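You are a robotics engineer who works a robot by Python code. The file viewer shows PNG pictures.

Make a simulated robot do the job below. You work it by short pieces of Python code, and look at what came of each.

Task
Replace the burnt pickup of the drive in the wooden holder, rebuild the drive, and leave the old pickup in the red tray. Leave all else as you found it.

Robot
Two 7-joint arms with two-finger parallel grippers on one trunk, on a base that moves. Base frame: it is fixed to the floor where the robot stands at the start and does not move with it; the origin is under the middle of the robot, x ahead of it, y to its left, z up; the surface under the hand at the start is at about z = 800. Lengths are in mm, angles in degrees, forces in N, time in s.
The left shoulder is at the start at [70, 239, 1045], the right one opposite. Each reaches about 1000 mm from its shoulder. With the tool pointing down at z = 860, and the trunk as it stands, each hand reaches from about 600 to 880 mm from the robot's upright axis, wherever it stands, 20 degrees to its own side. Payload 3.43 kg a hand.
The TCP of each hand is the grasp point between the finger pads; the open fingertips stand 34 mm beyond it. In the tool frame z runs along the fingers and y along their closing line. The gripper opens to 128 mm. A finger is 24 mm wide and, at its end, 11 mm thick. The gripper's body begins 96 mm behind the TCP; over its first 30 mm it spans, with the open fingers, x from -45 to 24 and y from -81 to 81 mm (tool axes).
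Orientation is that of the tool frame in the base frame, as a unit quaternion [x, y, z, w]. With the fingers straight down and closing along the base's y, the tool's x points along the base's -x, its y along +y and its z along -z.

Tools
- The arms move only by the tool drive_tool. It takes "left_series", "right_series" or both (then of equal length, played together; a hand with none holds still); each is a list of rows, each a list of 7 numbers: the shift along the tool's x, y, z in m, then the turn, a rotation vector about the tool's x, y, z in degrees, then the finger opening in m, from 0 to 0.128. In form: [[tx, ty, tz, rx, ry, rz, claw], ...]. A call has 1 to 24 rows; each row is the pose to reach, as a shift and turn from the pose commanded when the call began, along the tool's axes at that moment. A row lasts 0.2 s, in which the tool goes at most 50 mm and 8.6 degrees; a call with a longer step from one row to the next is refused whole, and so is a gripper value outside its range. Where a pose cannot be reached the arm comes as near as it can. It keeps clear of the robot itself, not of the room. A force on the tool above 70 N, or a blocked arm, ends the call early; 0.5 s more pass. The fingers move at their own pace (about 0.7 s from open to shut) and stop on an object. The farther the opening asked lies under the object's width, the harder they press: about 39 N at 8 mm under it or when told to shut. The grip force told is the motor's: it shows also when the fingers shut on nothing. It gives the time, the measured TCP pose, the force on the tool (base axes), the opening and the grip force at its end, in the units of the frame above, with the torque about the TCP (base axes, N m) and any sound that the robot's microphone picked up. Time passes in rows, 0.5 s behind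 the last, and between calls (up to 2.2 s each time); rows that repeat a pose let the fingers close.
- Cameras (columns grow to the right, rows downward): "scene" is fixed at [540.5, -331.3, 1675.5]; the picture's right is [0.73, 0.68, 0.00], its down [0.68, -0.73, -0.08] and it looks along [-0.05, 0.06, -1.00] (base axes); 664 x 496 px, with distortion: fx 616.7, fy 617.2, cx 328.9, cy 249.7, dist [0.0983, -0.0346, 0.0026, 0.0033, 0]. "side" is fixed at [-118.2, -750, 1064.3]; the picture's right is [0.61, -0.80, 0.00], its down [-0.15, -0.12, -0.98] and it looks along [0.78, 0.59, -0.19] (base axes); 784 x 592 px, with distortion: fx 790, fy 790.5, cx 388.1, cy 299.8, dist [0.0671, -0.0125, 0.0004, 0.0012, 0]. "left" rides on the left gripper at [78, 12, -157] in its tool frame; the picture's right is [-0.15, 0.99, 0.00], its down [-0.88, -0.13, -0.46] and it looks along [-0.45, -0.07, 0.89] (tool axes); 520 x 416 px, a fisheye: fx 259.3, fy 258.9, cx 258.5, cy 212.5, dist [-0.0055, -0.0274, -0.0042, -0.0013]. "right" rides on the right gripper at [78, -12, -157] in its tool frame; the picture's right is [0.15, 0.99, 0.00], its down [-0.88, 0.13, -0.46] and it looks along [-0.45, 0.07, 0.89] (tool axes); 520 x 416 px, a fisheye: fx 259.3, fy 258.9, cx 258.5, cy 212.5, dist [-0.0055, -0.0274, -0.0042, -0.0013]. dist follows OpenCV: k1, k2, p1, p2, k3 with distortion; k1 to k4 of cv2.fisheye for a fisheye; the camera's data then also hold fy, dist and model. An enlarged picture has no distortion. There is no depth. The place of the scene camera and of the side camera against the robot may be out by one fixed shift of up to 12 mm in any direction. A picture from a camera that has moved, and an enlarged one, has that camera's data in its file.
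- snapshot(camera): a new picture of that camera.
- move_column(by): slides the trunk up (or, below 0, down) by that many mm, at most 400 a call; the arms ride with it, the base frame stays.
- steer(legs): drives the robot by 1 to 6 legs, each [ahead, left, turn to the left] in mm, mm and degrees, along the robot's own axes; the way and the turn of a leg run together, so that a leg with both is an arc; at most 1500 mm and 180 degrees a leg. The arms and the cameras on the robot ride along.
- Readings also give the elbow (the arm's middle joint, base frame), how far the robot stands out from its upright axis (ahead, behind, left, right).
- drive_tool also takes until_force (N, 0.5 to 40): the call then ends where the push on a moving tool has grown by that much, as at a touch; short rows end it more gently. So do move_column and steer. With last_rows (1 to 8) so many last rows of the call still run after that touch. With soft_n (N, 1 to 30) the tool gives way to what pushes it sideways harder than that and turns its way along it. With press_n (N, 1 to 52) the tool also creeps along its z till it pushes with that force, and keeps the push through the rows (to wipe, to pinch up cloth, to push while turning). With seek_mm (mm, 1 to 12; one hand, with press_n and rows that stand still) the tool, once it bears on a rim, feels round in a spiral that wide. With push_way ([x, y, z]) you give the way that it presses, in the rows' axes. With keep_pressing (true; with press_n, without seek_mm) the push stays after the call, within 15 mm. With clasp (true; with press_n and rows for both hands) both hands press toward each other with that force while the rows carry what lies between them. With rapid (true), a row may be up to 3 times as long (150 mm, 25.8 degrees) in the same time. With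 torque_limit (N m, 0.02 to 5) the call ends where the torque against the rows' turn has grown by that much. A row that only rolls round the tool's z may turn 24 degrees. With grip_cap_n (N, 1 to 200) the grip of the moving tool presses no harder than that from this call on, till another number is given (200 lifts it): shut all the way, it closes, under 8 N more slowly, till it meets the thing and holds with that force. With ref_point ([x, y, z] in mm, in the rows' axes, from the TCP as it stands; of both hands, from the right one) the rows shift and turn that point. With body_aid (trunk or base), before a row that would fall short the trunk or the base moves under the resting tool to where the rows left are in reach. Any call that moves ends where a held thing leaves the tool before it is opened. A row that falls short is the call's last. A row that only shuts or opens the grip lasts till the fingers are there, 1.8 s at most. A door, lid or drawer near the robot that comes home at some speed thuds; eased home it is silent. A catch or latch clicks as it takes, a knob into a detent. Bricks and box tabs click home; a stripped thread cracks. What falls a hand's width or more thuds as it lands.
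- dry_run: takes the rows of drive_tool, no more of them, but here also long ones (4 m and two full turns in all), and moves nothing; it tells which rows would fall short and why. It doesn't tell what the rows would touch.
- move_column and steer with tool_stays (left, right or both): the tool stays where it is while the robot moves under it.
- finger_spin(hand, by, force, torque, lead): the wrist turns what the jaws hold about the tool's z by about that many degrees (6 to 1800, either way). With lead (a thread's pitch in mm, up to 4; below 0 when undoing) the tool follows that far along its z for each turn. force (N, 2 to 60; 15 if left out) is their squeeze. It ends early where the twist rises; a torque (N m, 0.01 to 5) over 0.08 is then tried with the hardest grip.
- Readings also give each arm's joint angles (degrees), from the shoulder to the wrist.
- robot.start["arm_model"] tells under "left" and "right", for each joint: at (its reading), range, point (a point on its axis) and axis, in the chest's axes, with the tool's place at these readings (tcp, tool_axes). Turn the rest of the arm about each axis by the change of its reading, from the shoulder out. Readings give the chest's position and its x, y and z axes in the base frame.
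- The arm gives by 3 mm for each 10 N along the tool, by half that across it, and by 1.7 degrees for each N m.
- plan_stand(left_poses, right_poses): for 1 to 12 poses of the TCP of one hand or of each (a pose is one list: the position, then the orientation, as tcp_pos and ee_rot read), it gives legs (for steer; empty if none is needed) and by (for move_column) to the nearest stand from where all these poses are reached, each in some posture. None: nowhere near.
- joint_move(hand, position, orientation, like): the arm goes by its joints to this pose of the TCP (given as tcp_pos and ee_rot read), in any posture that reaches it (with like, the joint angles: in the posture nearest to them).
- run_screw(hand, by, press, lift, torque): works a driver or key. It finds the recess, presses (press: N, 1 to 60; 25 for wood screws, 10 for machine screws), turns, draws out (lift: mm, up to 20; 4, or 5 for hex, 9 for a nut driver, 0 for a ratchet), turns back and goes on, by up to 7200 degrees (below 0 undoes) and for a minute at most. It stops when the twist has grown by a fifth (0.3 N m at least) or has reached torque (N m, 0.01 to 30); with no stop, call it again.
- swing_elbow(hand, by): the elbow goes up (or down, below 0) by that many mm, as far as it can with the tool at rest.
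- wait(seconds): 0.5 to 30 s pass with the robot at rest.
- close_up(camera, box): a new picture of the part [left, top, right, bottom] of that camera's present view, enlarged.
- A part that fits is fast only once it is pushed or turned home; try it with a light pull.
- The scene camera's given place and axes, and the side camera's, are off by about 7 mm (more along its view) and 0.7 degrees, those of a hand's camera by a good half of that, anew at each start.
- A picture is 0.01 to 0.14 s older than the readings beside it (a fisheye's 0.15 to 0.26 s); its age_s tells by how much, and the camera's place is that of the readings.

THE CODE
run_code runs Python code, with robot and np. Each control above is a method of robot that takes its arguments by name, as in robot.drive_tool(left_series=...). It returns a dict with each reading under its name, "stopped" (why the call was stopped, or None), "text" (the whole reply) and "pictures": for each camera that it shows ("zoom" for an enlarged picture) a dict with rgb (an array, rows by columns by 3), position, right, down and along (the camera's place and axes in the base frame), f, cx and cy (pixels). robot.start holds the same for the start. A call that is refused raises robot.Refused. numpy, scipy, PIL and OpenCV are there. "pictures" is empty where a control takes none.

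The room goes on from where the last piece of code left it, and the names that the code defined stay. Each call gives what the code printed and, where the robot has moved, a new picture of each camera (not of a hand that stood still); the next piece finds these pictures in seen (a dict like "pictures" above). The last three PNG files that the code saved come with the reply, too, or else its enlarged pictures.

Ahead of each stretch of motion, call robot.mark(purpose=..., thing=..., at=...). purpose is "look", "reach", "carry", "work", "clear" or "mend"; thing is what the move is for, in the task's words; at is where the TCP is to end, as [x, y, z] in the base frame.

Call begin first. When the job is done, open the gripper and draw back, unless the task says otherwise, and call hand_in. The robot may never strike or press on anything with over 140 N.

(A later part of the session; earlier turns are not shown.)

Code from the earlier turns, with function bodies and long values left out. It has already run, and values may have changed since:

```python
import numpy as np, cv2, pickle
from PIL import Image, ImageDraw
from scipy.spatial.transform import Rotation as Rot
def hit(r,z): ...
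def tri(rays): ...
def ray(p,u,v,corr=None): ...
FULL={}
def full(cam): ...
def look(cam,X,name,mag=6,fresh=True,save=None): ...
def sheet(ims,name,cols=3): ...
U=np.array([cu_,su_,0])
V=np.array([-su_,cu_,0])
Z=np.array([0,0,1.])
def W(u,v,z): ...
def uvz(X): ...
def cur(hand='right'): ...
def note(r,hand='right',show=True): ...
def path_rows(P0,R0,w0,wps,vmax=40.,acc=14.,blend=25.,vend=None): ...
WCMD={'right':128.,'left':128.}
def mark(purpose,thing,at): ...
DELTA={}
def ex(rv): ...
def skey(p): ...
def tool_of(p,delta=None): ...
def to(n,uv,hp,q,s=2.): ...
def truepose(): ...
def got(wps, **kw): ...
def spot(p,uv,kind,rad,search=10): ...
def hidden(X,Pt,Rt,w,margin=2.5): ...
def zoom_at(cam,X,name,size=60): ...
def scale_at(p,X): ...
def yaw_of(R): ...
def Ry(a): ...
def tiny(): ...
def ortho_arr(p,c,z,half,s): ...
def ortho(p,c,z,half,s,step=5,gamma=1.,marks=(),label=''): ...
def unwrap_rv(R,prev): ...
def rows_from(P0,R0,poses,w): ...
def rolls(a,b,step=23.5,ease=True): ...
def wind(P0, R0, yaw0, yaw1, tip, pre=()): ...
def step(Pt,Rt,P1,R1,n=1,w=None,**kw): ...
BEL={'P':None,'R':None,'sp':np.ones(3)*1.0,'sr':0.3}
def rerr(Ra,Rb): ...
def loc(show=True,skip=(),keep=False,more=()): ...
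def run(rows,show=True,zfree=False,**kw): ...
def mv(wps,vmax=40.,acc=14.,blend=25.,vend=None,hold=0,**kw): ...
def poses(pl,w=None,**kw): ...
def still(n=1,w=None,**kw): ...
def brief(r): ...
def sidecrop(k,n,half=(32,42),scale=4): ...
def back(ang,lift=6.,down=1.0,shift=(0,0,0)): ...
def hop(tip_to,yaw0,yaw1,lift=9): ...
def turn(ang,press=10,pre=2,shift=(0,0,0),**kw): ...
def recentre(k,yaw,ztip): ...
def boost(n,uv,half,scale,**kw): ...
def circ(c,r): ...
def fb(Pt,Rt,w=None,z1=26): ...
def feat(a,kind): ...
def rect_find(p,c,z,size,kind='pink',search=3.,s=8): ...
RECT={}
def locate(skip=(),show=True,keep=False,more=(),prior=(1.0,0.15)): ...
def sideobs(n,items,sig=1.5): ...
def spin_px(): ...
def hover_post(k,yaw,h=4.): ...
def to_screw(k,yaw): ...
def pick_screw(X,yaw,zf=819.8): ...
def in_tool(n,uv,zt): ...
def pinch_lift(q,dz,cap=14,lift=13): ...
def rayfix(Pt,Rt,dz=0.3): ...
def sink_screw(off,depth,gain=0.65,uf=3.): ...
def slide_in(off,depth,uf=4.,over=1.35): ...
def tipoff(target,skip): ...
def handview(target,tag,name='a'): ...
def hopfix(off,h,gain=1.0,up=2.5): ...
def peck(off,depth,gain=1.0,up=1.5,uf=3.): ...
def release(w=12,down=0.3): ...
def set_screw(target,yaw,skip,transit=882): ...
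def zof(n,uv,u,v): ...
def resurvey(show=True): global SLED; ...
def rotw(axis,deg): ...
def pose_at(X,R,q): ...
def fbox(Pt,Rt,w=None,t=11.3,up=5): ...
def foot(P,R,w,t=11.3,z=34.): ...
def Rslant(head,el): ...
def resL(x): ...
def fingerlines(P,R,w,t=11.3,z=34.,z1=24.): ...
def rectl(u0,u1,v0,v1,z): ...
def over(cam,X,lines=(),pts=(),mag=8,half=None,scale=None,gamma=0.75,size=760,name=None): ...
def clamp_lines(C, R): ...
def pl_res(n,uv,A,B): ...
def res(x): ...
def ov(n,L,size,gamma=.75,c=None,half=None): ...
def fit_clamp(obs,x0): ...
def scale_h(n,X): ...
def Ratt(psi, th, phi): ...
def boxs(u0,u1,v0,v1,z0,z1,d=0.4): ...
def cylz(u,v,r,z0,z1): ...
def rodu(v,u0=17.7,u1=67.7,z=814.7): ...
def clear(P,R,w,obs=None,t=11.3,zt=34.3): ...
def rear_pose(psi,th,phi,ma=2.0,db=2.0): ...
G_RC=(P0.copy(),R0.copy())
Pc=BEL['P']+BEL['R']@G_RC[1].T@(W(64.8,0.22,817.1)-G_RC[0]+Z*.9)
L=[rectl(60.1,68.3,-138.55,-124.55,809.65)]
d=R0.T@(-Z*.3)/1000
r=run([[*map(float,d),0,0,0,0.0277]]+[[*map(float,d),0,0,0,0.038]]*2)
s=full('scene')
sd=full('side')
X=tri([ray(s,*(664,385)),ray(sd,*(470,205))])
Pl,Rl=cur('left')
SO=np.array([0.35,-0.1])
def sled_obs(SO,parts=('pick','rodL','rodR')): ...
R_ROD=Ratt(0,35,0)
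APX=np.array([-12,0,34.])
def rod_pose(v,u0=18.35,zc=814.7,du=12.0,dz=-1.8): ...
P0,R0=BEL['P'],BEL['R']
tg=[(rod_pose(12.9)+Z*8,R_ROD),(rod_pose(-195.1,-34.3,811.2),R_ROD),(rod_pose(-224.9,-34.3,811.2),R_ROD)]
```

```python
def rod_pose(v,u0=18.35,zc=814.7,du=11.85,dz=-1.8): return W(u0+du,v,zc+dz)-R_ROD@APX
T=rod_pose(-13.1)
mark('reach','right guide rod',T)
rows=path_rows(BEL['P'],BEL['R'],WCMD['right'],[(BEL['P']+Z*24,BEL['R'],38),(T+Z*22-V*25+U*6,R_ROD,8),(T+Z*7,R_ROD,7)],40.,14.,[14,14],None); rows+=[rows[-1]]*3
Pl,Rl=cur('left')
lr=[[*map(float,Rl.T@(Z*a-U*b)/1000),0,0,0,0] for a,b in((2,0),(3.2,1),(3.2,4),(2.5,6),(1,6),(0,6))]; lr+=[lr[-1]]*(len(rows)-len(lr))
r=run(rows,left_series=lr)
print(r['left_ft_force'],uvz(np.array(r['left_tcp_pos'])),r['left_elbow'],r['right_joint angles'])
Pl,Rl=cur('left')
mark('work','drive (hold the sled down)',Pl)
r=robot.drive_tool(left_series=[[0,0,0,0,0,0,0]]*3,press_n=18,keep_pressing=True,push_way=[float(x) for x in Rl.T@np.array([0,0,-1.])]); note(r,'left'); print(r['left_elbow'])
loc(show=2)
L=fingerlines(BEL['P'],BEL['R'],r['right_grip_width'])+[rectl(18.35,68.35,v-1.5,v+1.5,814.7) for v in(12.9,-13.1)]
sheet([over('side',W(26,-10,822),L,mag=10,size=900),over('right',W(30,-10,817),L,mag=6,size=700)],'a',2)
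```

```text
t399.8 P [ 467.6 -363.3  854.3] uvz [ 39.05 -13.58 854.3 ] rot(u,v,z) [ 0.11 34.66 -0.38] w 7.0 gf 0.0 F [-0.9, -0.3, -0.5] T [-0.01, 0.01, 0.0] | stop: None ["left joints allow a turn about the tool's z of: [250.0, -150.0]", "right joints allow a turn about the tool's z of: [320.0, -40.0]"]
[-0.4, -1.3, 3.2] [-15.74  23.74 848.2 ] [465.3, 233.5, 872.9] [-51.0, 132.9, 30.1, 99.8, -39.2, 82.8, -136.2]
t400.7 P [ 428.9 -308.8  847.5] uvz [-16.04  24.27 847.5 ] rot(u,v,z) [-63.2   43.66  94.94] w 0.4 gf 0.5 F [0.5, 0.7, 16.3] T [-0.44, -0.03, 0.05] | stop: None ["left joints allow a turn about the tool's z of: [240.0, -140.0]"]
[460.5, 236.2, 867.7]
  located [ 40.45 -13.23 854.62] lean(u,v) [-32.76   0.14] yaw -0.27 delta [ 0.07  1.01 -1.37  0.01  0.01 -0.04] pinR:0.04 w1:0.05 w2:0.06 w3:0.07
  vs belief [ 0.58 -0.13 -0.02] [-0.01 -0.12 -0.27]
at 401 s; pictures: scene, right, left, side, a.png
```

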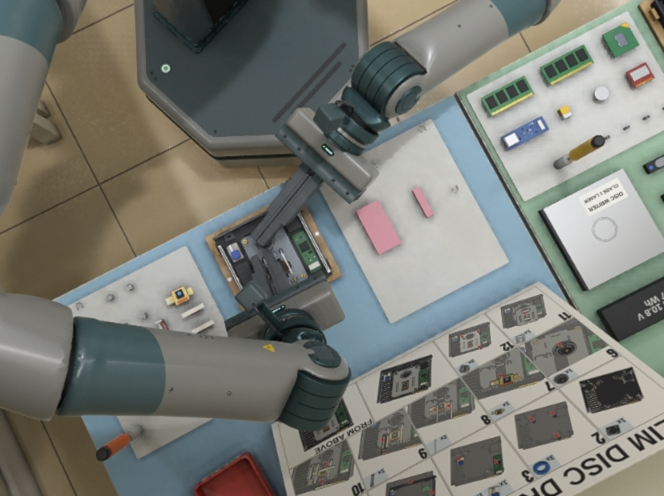

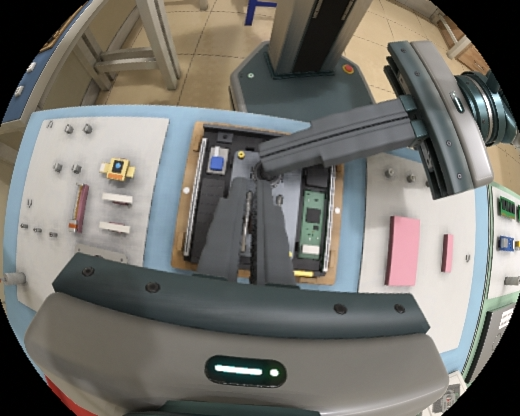

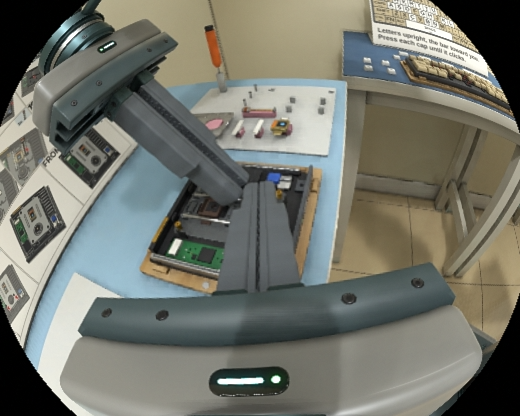

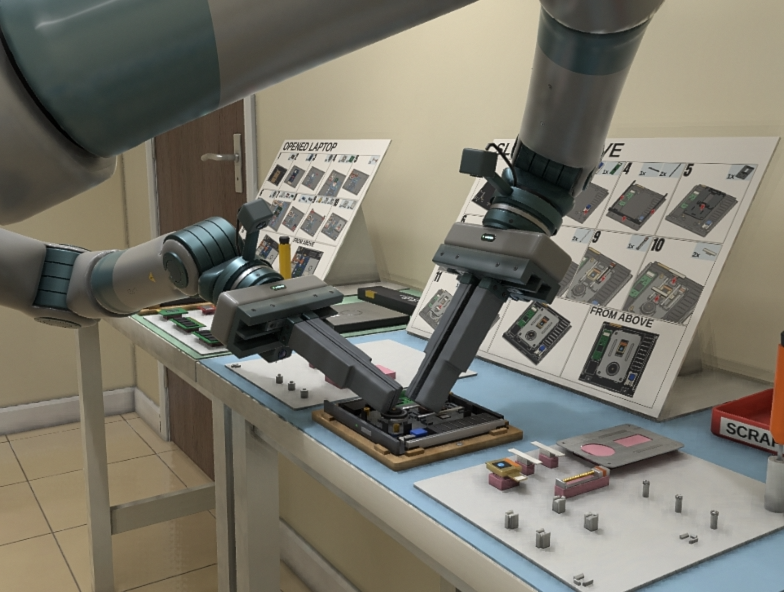

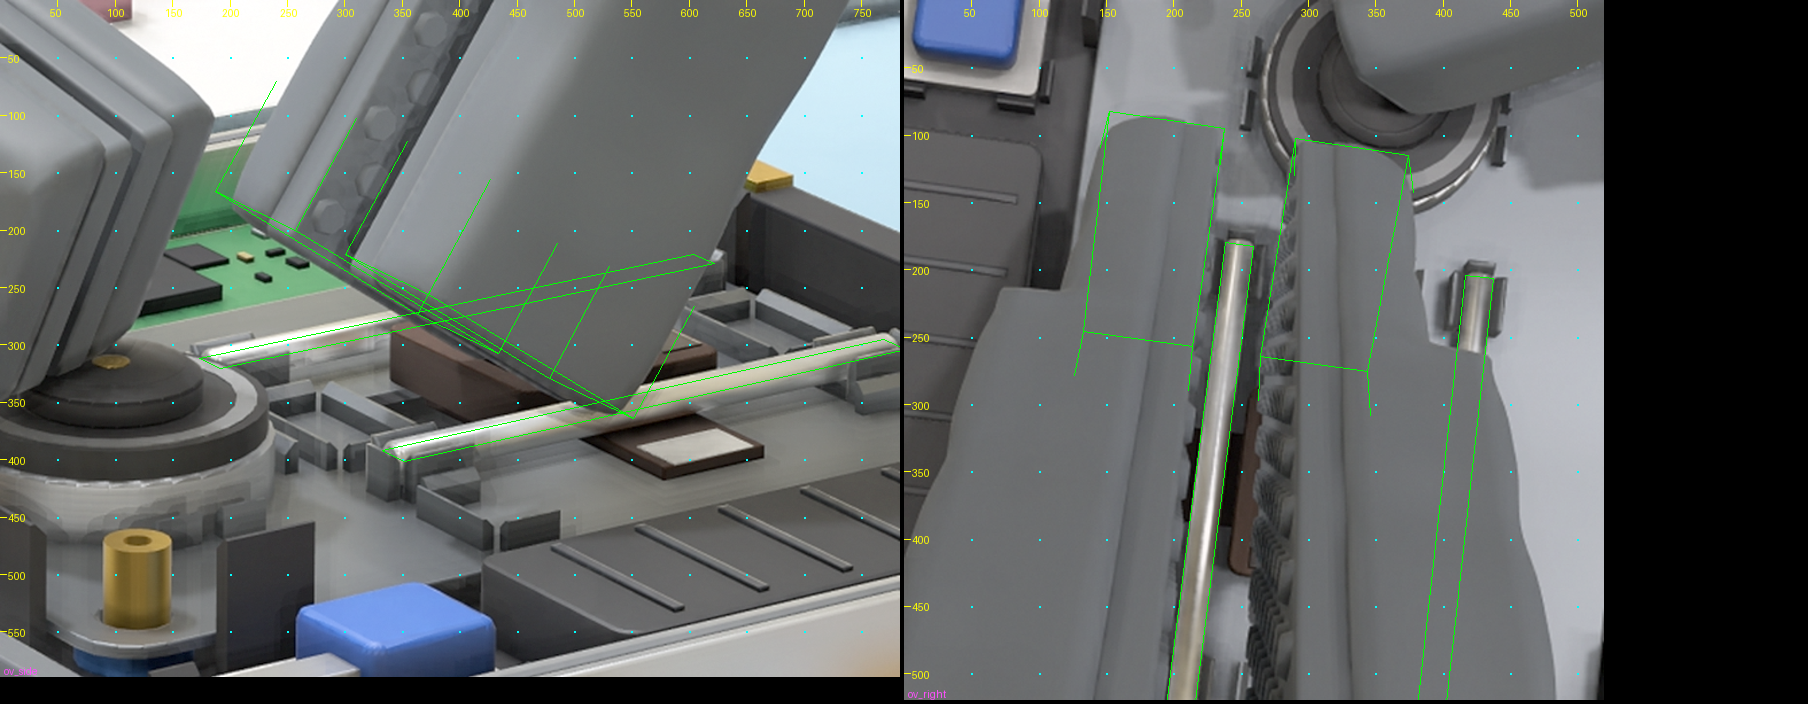

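```python
BEL['P'][2]-=0.45
r=poses([(T+Z*d,R_ROD) for d in (5.5,3.8,2.2,1.0,0.2,0,0,0)],until_force=2.5)
loc(show=2)
print({k:x for k,x in clear(BEL['P']-Z*.45,BEL['R'],7,sled_obs(SO,('pick','rodL'))).items() if x<3},r.get('right_mean force'),r['left_ft_force'])
L=fingerlines(BEL['P'],BEL['R'],r['right_grip_width'])+[rectl(18.35,68.35,v-1.5,v+1.5,814.7) for v in(-13.1,)]
sheet([over('side',W(26,-13,818),L,mag=12,size=900),over('right',W(30,-13,815),L,mag=8,size=700)],'a',2)
```

```text
t402.5 P [ 469.2 -362.7  847.7] uvz [ 40.34 -12.46 847.7 ] rot(u,v,z) [-0.   34.63  0.1 ] w 7.0 gf 0.0 F [-0.2, 0.0, -0.2] T [-0.04, 0.01, 0.02] | stop: None ["right joints allow a turn about the tool's z of: [320.0, -40.0]"]
  located [ 39.98 -12.56 848.1 ] lean(u,v) [-32.78  -0.02] yaw 0.13 delta [ 0.41 -0.56 -0.38 -0.01  0.06  0.01] pinR:0.10 w1:0.13 w2:0.16 w3:0.15
  vs belief [0.11 0.54 0.47] [ 0.07 -0.11  0.13]
{'forks': 0.88, 'sock': 0.77, 'lsg': 2.2, 'sled': 1.0, 'pick': 0.51} [-0.06, -0.22, -0.6] [0.5, 1.0, 17.5]
at 403 s; pictures: scene, right, side, a.png
```

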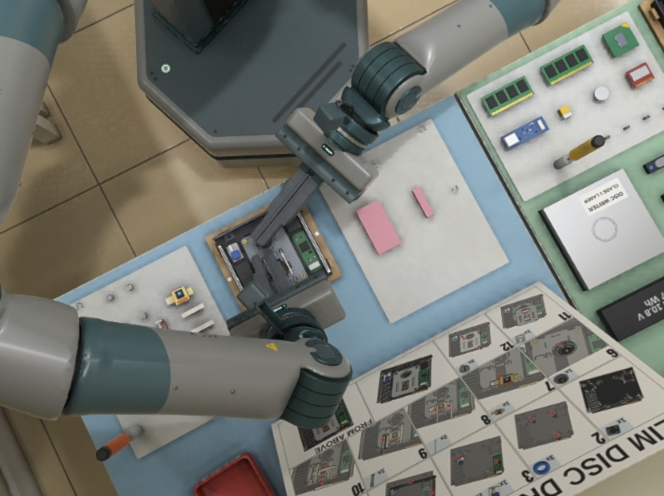

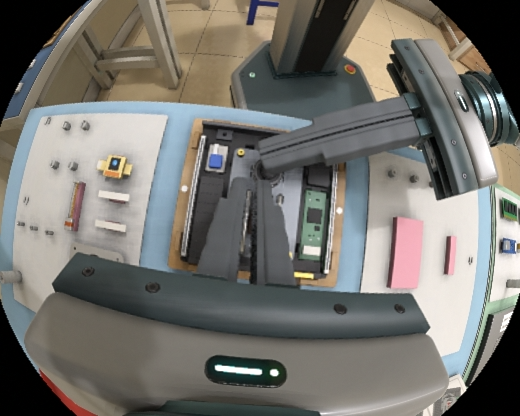

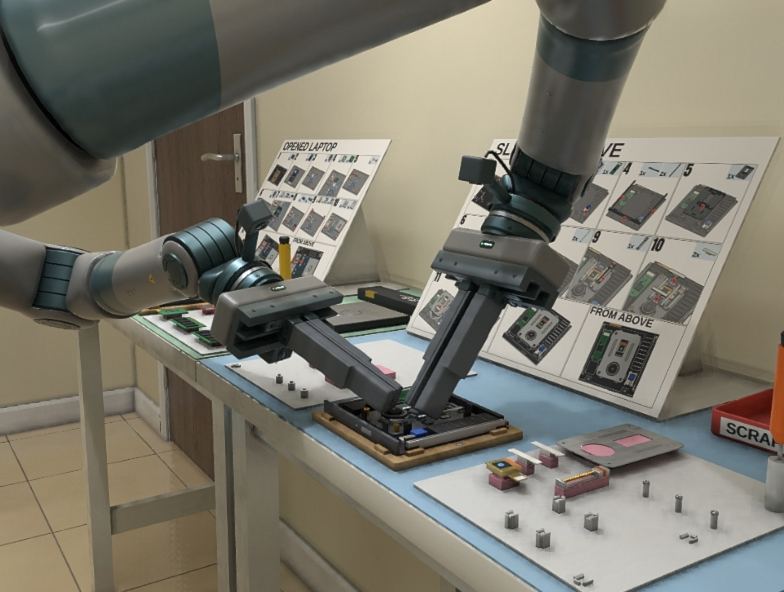

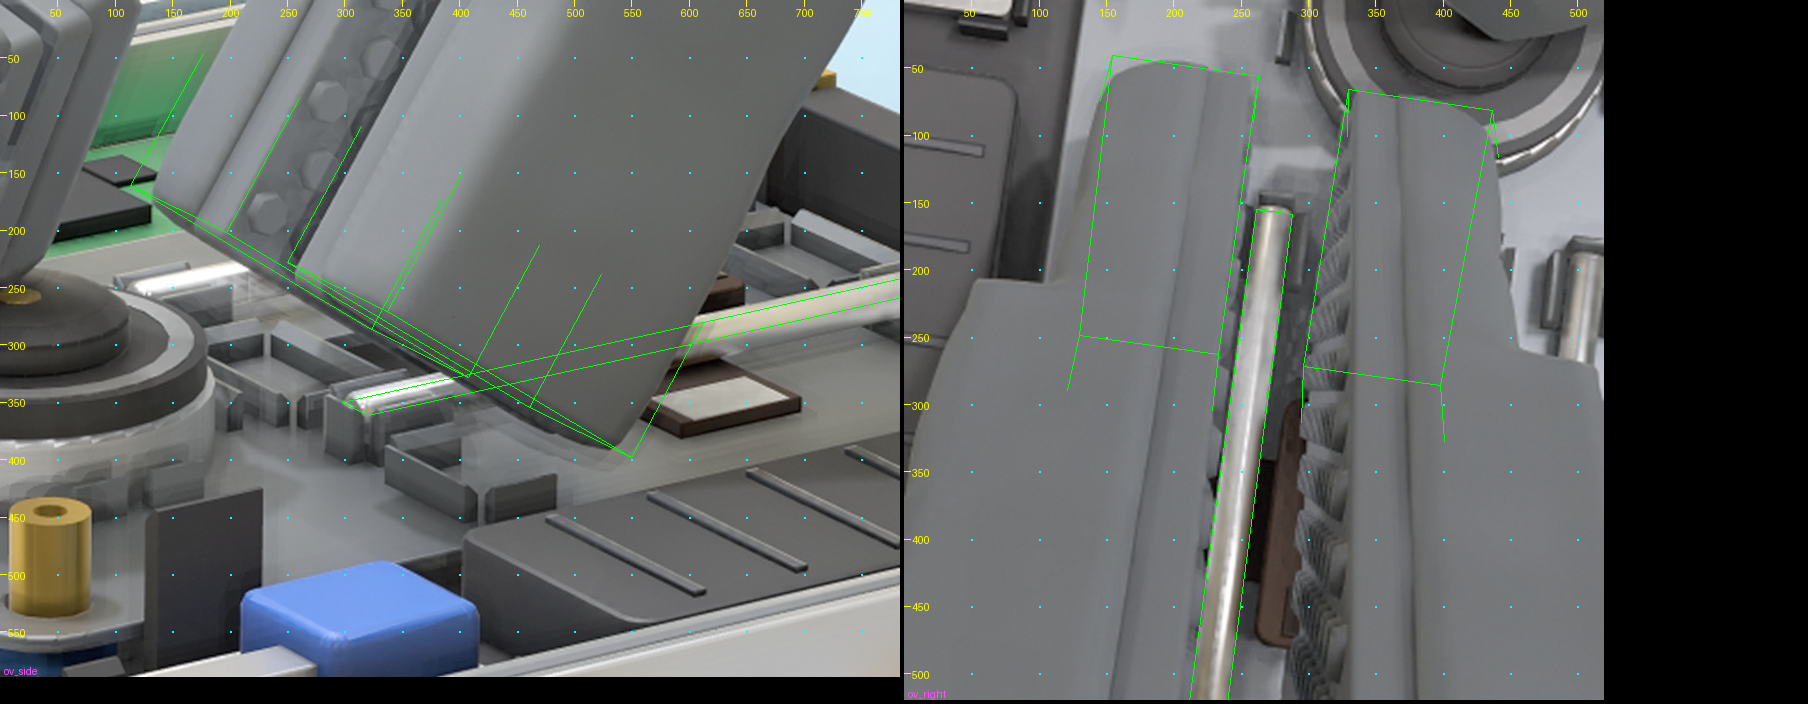

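```python
P0=BEL['P'].copy(); R0=BEL['R'].copy()
mark('work','right guide rod',P0+Z*10)
d=R0.T@(-V*.4)/1000
r=run([[*map(float,d),0,0,0,0.0]]*4,grip_cap_n=20)
loc(); print(r.get('right_mean force'))
G_R1=(BEL['P'].copy(),BEL['R'].copy())
P0=BEL['P'].copy(); R0=BEL['R'].copy()
if 1.2<r['right_grip_width']<3.5:
    r=poses([(P0+Z*d,R0) for d in (3,7,10,10,10)],until_force=10)
    loc(); print(r.get('right_mean force'),r['left_ft_force'])
dz=BEL['P'][2]-P0[2]
L=[rectl(18.35,68.35,v-1.5,v+1.5,814.7+dz) for v in(-13.1,)]
sheet([over('side',W(42,-13,820),L,mag=8,size=1000,name='z1'),over('right',W(42,-13,824),L,mag=4,size=700,name='z2')],'a',2)
```

```text
t403.7 P [ 468.8 -363.2  847.9] uvz [ 40.14 -13.07 847.9 ] rot(u,v,z) [ 0.11 34.65  0.1 ] w 2.0 gf 18.8 F [1.1, -0.1, -0.7] T [0.02, -0.04, -0.01] | stop: None ["right joints allow a turn about the tool's z of: [320.0, -40.0]"]
  located [ 39.81 -13.15 848.21] lean(u,v) [-32.74  -0.03] yaw 0.13 delta [ 0.92 -0.23 -1.21 -0.04  0.16  0.03] pinR:0.05 w1:0.07 w2:0.01 w3:0.02
  vs belief [-0.17 -0.19  0.11] [-0.01 -0.04  0.01]
[1.43, 0.25, -0.17]
t404.9 P [ 468.  -363.4  858.7] uvz [ 39.46 -13.53 858.7 ] rot(u,v,z) [-0.   34.63  0.1 ] w 2.0 gf 18.7 F [0.0, 0.4, -1.0] T [0.0, 0.01, 0.03] | stop: None ["right joints allow a turn about the tool's z of: [320.0, -40.0]"]
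  located [ 39.99 -13.58 857.89] lean(u,v) [-32.71  -0.05] yaw 0.12 delta [ 0.05  0.09 -0.23 -0.02 -0.08 -0.09] pinR:0.03 w1:0.06 w2:0.07 w3:0.09
  vs belief [ 0.17 -0.43 -0.32] [-0.04 -0.03 -0.01]
[0.29, 0.15, -0.5] [-0.2, -0.1, 16.1]
at 405 s; pictures: scene, right, side
```

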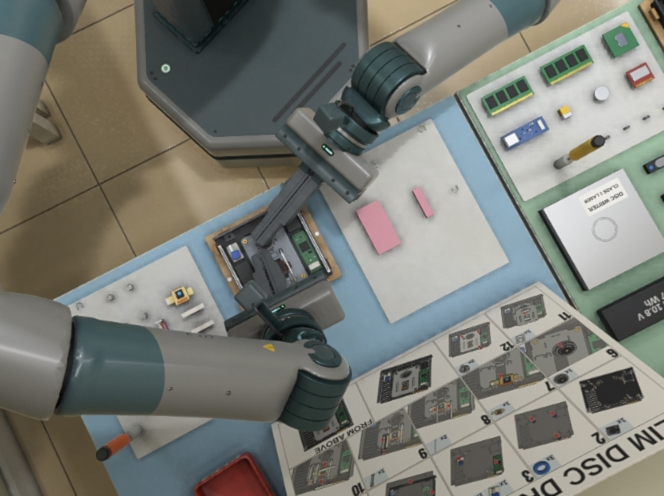

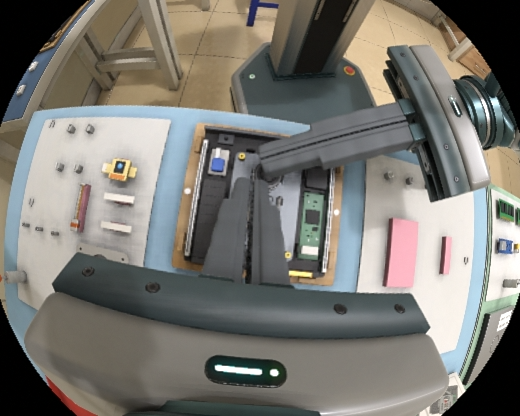

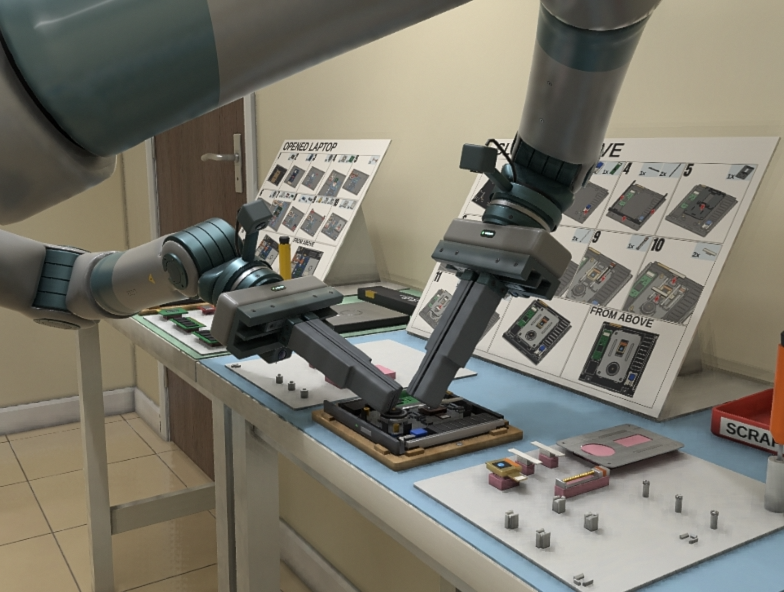

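```python
def show(ims,name='a'):
    # side by side, kept under the size that gets sent
    w=sum(i.width+4 for i in ims); h=max(i.height for i in ims); S=Image.new('RGB',(w,h)); x=0
    for i in ims: S.paste(i,(x,0)); x+=i.width+4
    if w>1900: S=S.resize((1900,int(h*1900/w)))
    S.save(name+'.png')
show([ov('z1',L,1000),ov('z2',L,700)])
```

```text
at 405 s; pictures: a.png
```

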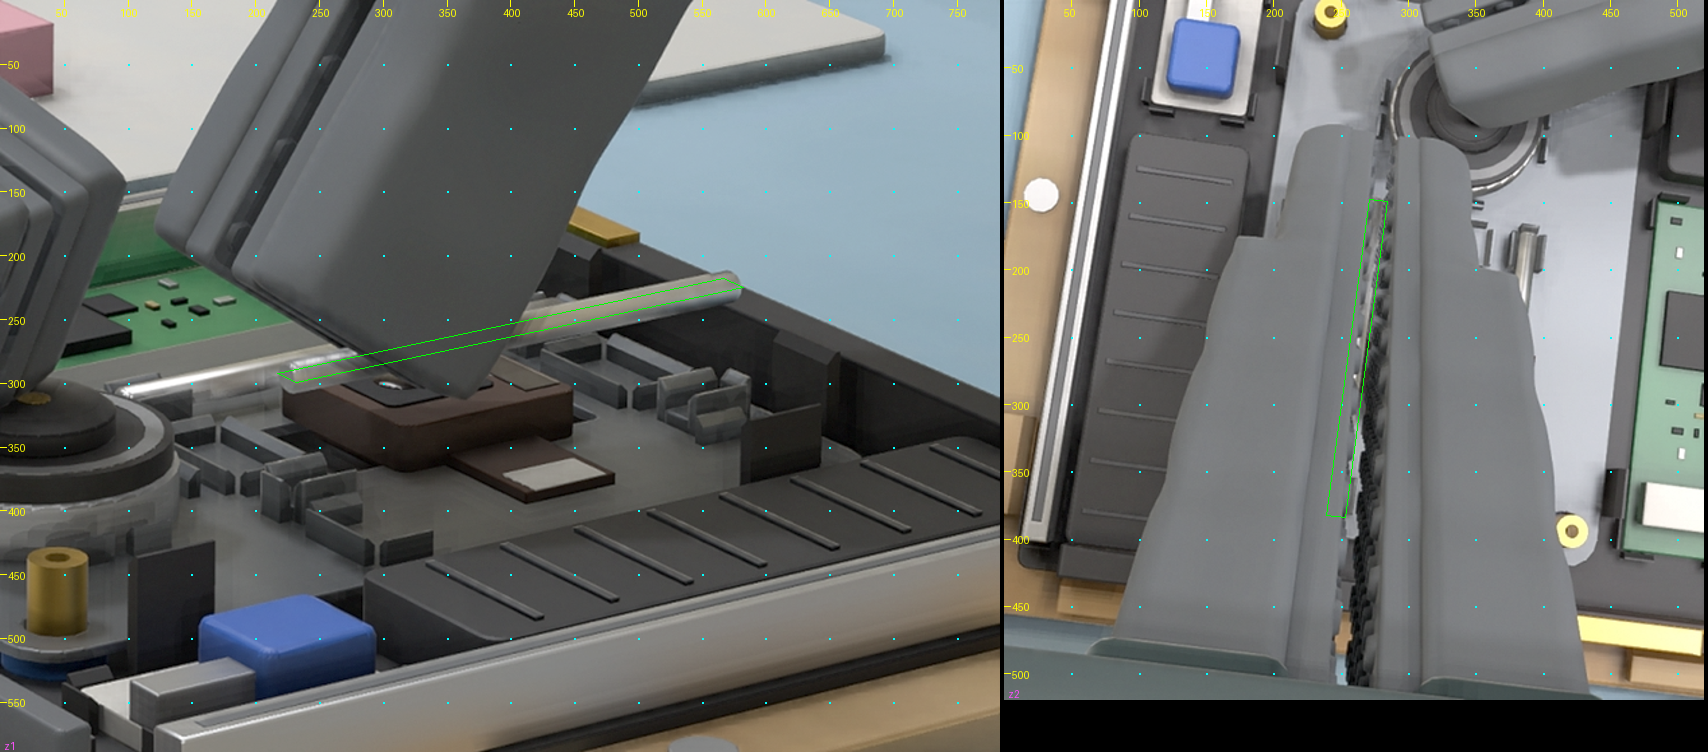

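```python
def rod_in_tool(G,u0,v,zc,bias=0.45):
    P,R=G; P=P-Z*bias
    return R.T@(W(u0,v,zc)-P),R.T@(W(u0+50,v,zc)-P)
RA,RB=rod_in_tool(G_R1,18.35,-13.1,814.7); print(RA,RB)
def rodlines(P,R,a=None,b=None):
    a=P+R@(RA if a is None else a); b=P+R@(RB if b is None else b)
    return [[a-V*1.5,b-V*1.5,b+V*1.5,a+V*1.5,a-V*1.5],[a-Z*1.5,b-Z*1.5,b+Z*1.5,a+Z*1.5,a-Z*1.5]]
T=W(-34.35,-225.0,811.2)-R_ROD@RA; print(uvz(T))
mark('carry','right guide rod',T)
r=mv([(W(40,-30,873),R_ROD,None),(T+Z*22+V*14+U*3,R_ROD,None),(T+Z*6.5,R_ROD,None)],blend=[12,14],hold=3)
loc(show=2)
print(uvz(BEL['P']+BEL['R']@RA),uvz(BEL['P']+BEL['R']@RB),r['right_elbow'],r['right_joint angles'])
L=rodlines(BEL['P'],BEL['R'])+[rectl(-34.35,15.65,-226.5,-223.5,812)]
show([over('side',W(-9,-225,816),L,mag=7,size=1000,name='z1'),over('right',W(-9,-225,816),L,mag=4,size=700,name='z2')])
```

```text
[-1.28  0.07 39.4 ] [-42.31  -0.05  10.82]
[ -12.8  -225.07  844.21]
t407.4 P [ 345.3 -543.8  850.7] uvz [ -13.66 -225.14  850.7 ] rot(u,v,z) [-0.06 34.97 -0.27] w 2.0 gf 18.6 F [0.7, 1.0, 0.6] T [0.0, -0.01, -0.03] | stop: None ["right joints allow a turn about the tool's z of: [350.0, -30.0]"]
  located [ -12.55 -225.3   850.59] lean(u,v) [-32.87   0.03] yaw -0.15 delta [-0.73  0.26 -0.56 -0.06 -0.11  0.03] w1:0.04
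  vs belief [ 0.25 -0.23 -0.12] [-0.07  0.   -0.15]
[ -34.1  -225.21  817.58] [  15.9  -225.46  817.45] [149.4, -648.5, 1136.3] [-25.7, 105.0, 12.7, 103.2, -59.1, 102.1, -143.6]
at 407 s; pictures: scene, right, side, a.png
```

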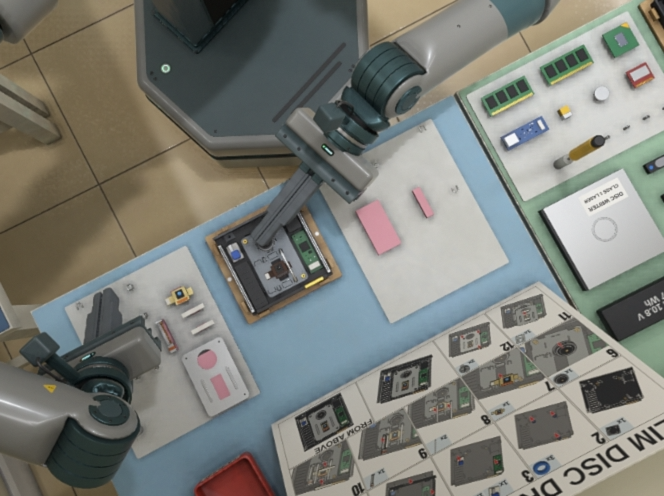

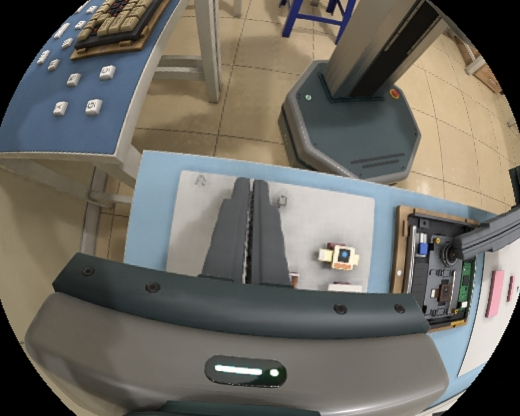

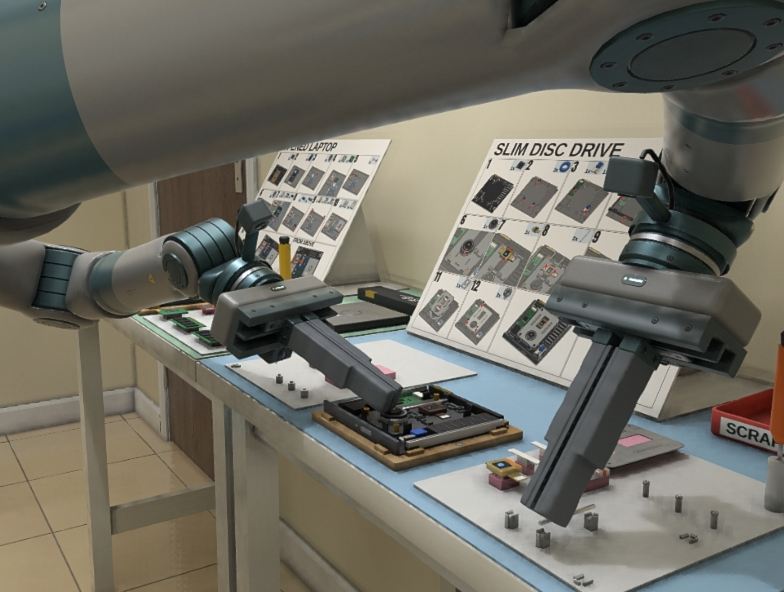

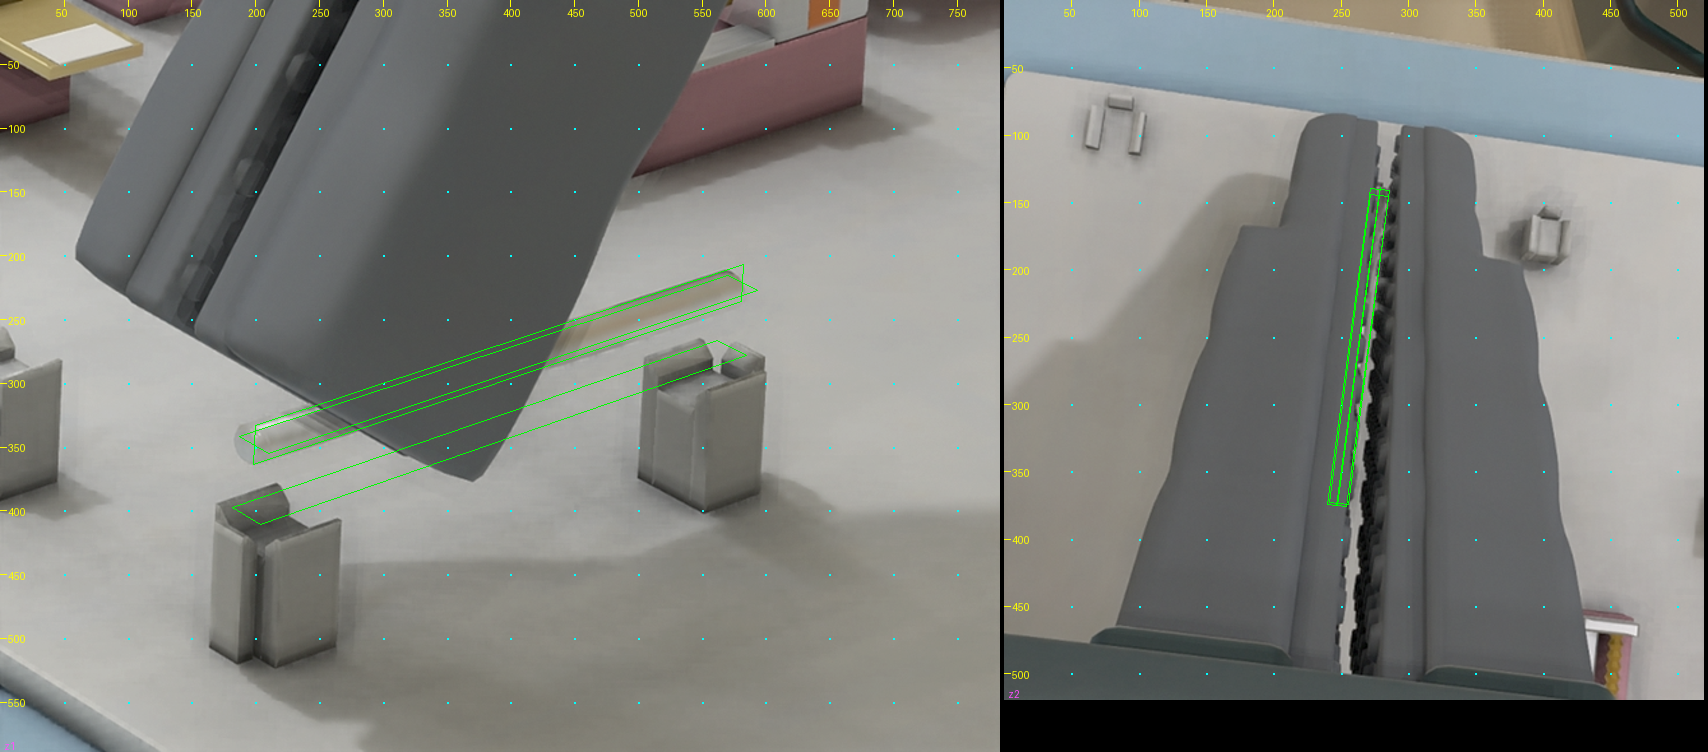

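```python
look('right',W(-31.3,-195.15,812),'z3',12); look('scene',BEL['P']+BEL['R']@np.array([12,0,34.]),'z4',14)
FL=fingerlines(BEL['P'],BEL['R'],2.0,z1=0)
show([ortho('z3',(-31.3,-195.15),812,(7,7),36,step=1,marks=[[(-34.35,-193.65),(-28.3,-193.65),(-28.3,-196.65),(-34.35,-196.65),(-34.35,-193.65)]]),ov('z4',FL,700,gamma=.6),ov('z1',FL,700)])
```

```text
at 407 s; pictures: a.png
```

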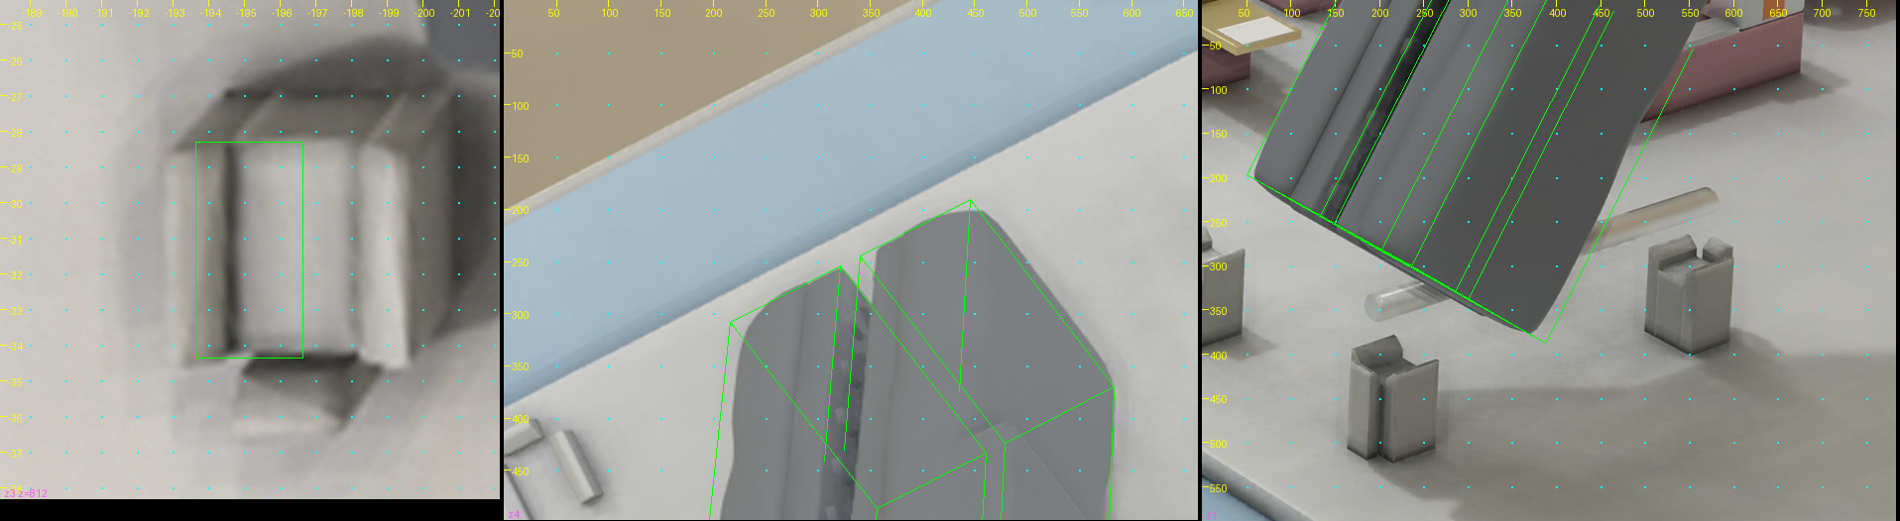

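```python
BEL['P']=BEL['P']+V*1.0+U*.1-Z*.25
r=poses([(T+Z*d,R_ROD) for d in (5.0,3.4,2.0,1.0,0.3,0.0,0.0,0.0)],until_force=2.0)
print(r.get('right_mean force'))
def forkfix(v,u=-31.35,n='z3'):
    full('right'); key=skey(FULL['right']); 
    # put the picture's pose on the belief, then show the fork for a check
    Pt,Rt=tool_of(FULL['right'],{}); DELTA[key]=np.r_[Rt.T@(BEL['P']-Pt),np.degrees(Rot.from_matrix(Rt.T@BEL['R']).as_rotvec())]
    look('right',W(u,v,812),n,12,fresh=False)
    return ortho(n,(u,v),812,(7,7),36,step=1,marks=[[(u-3.05,v+3.4),(u+3.05,v+3.4),(u+3.05,v-3.4),(u-3.05,v-3.4),(u-3.05,v+3.4)]])
L=[rectl(-34.35,15.65,-226.5,-223.5,811.2)]
show([over('side',W(-9,-225,812),L,mag=8,size=1200,name='z1'),forkfix(-195.15)])
```

```text
t409.2 P [ 345.3 -542.6  844.9] uvz [ -14.08 -224.02  844.9 ] rot(u,v,z) [-0.08 35.08 -0.15] w 2.0 gf 18.7 F [0.6, 0.0, 1.1] T [-0.03, 0.01, -0.03] | stop: None ["right joints allow a turn about the tool's z of: [350.0, -30.0]"]
[0.08, 0.3, 0.55]
at 409 s; pictures: scene, right, side, a.png
```

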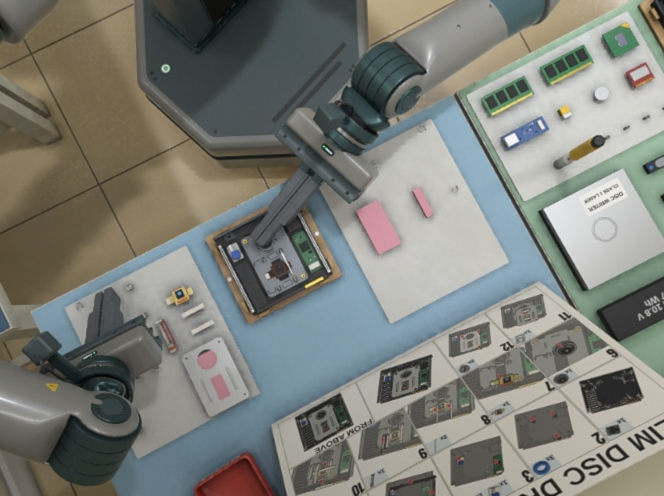

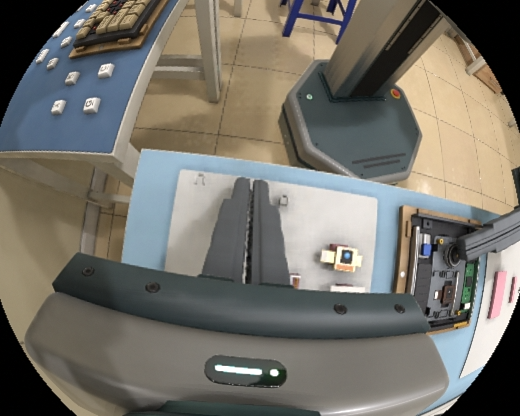

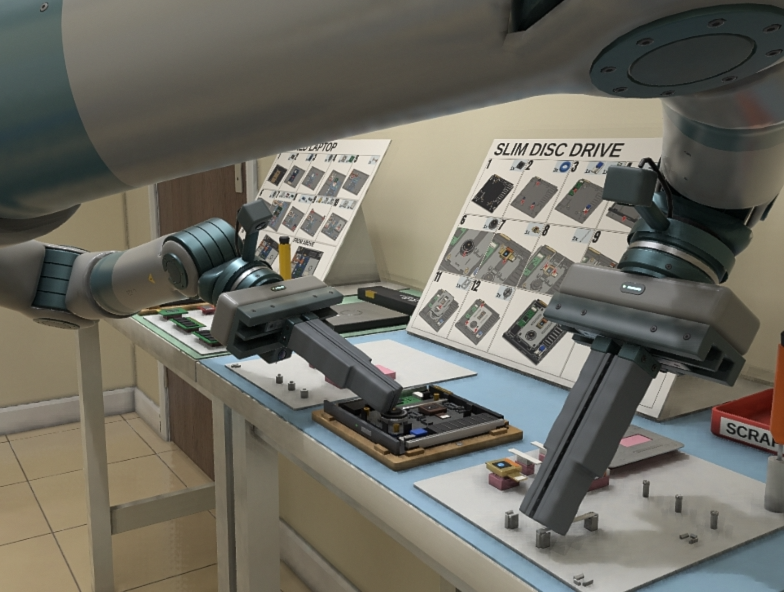

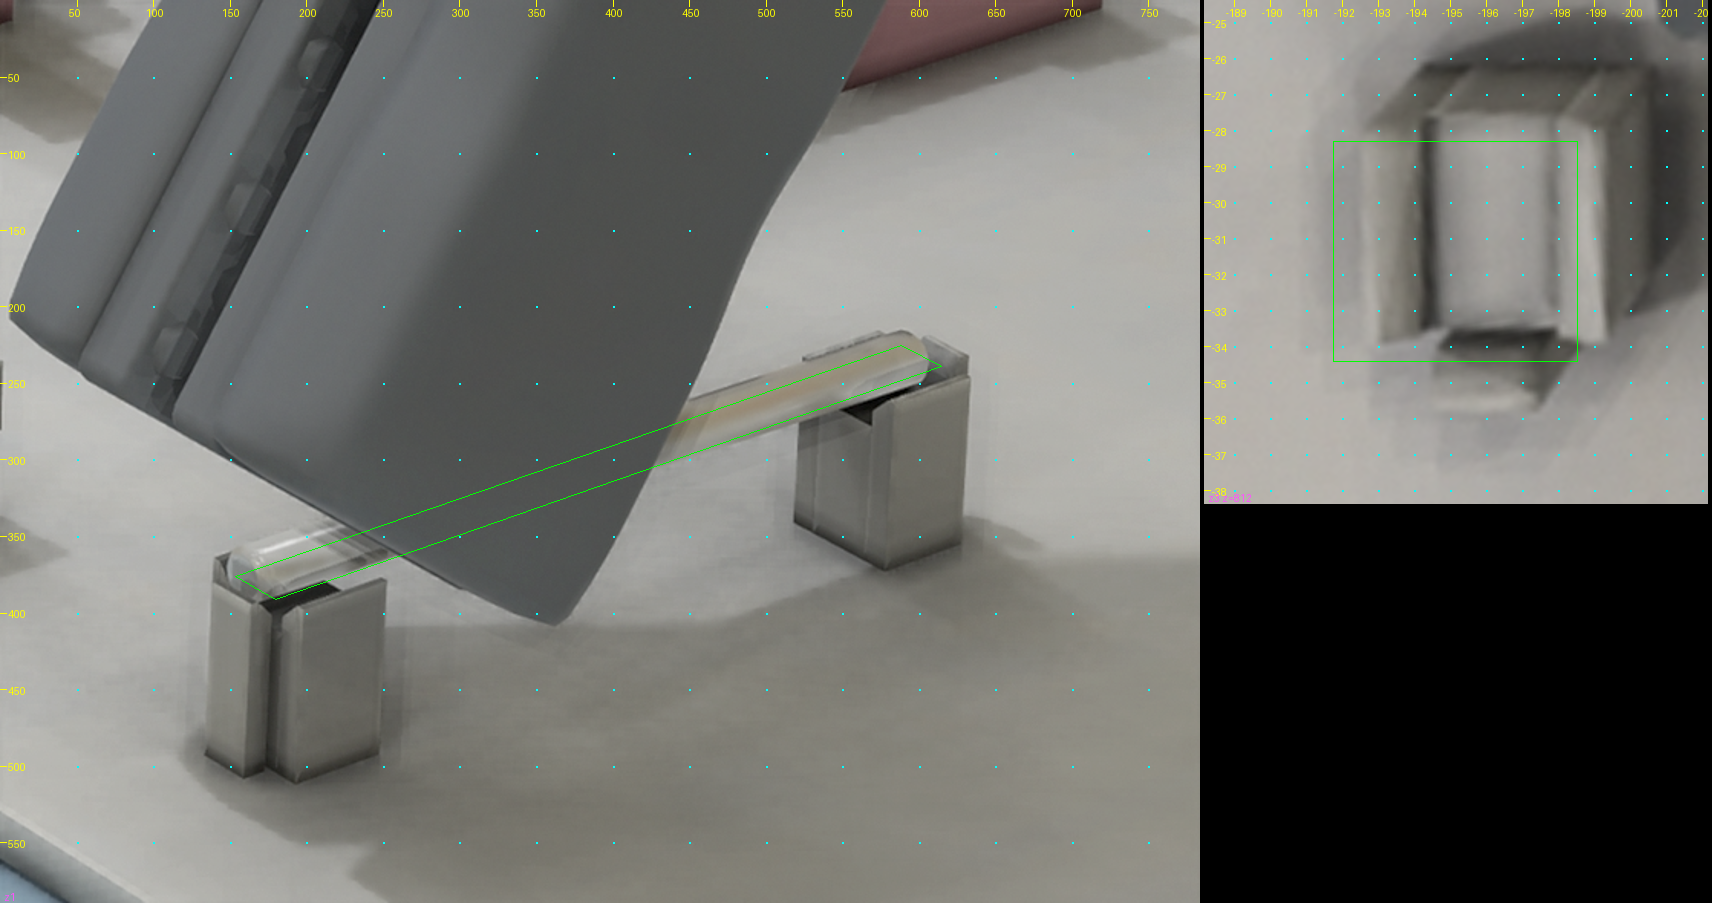

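```python
mark('clear','right guide rod',BEL['P'])
d=BEL['R'].T@(-V*.7+U*.4-Z*.2)/1000
r=run([[*map(float,d),0,0,0,0.0]]*2+[[*map(float,d),0,0,0,0.008]]*3)
print(r.get('right_mean force'))
BEL['P']=T.copy()
show([over('side',W(-9,-225,812),L,mag=8,size=1200,name='z1'),forkfix(-195.15)])
```

```text
t410.3 P [ 344.3 -544.4  844.7] uvz [ -14.39 -226.05  844.7 ] rot(u,v,z) [-0.08 35.08 -0.15] w 8.1 gf 0.0 F [-0.5, 0.6, -0.5] T [-0.04, -0.02, 0.0] | stop: None ["right joints allow a turn about the tool's z of: [350.0, -30.0]"]
[-0.06, -0.16, -0.06]
at 410 s; pictures: scene, right, side, a.png
```

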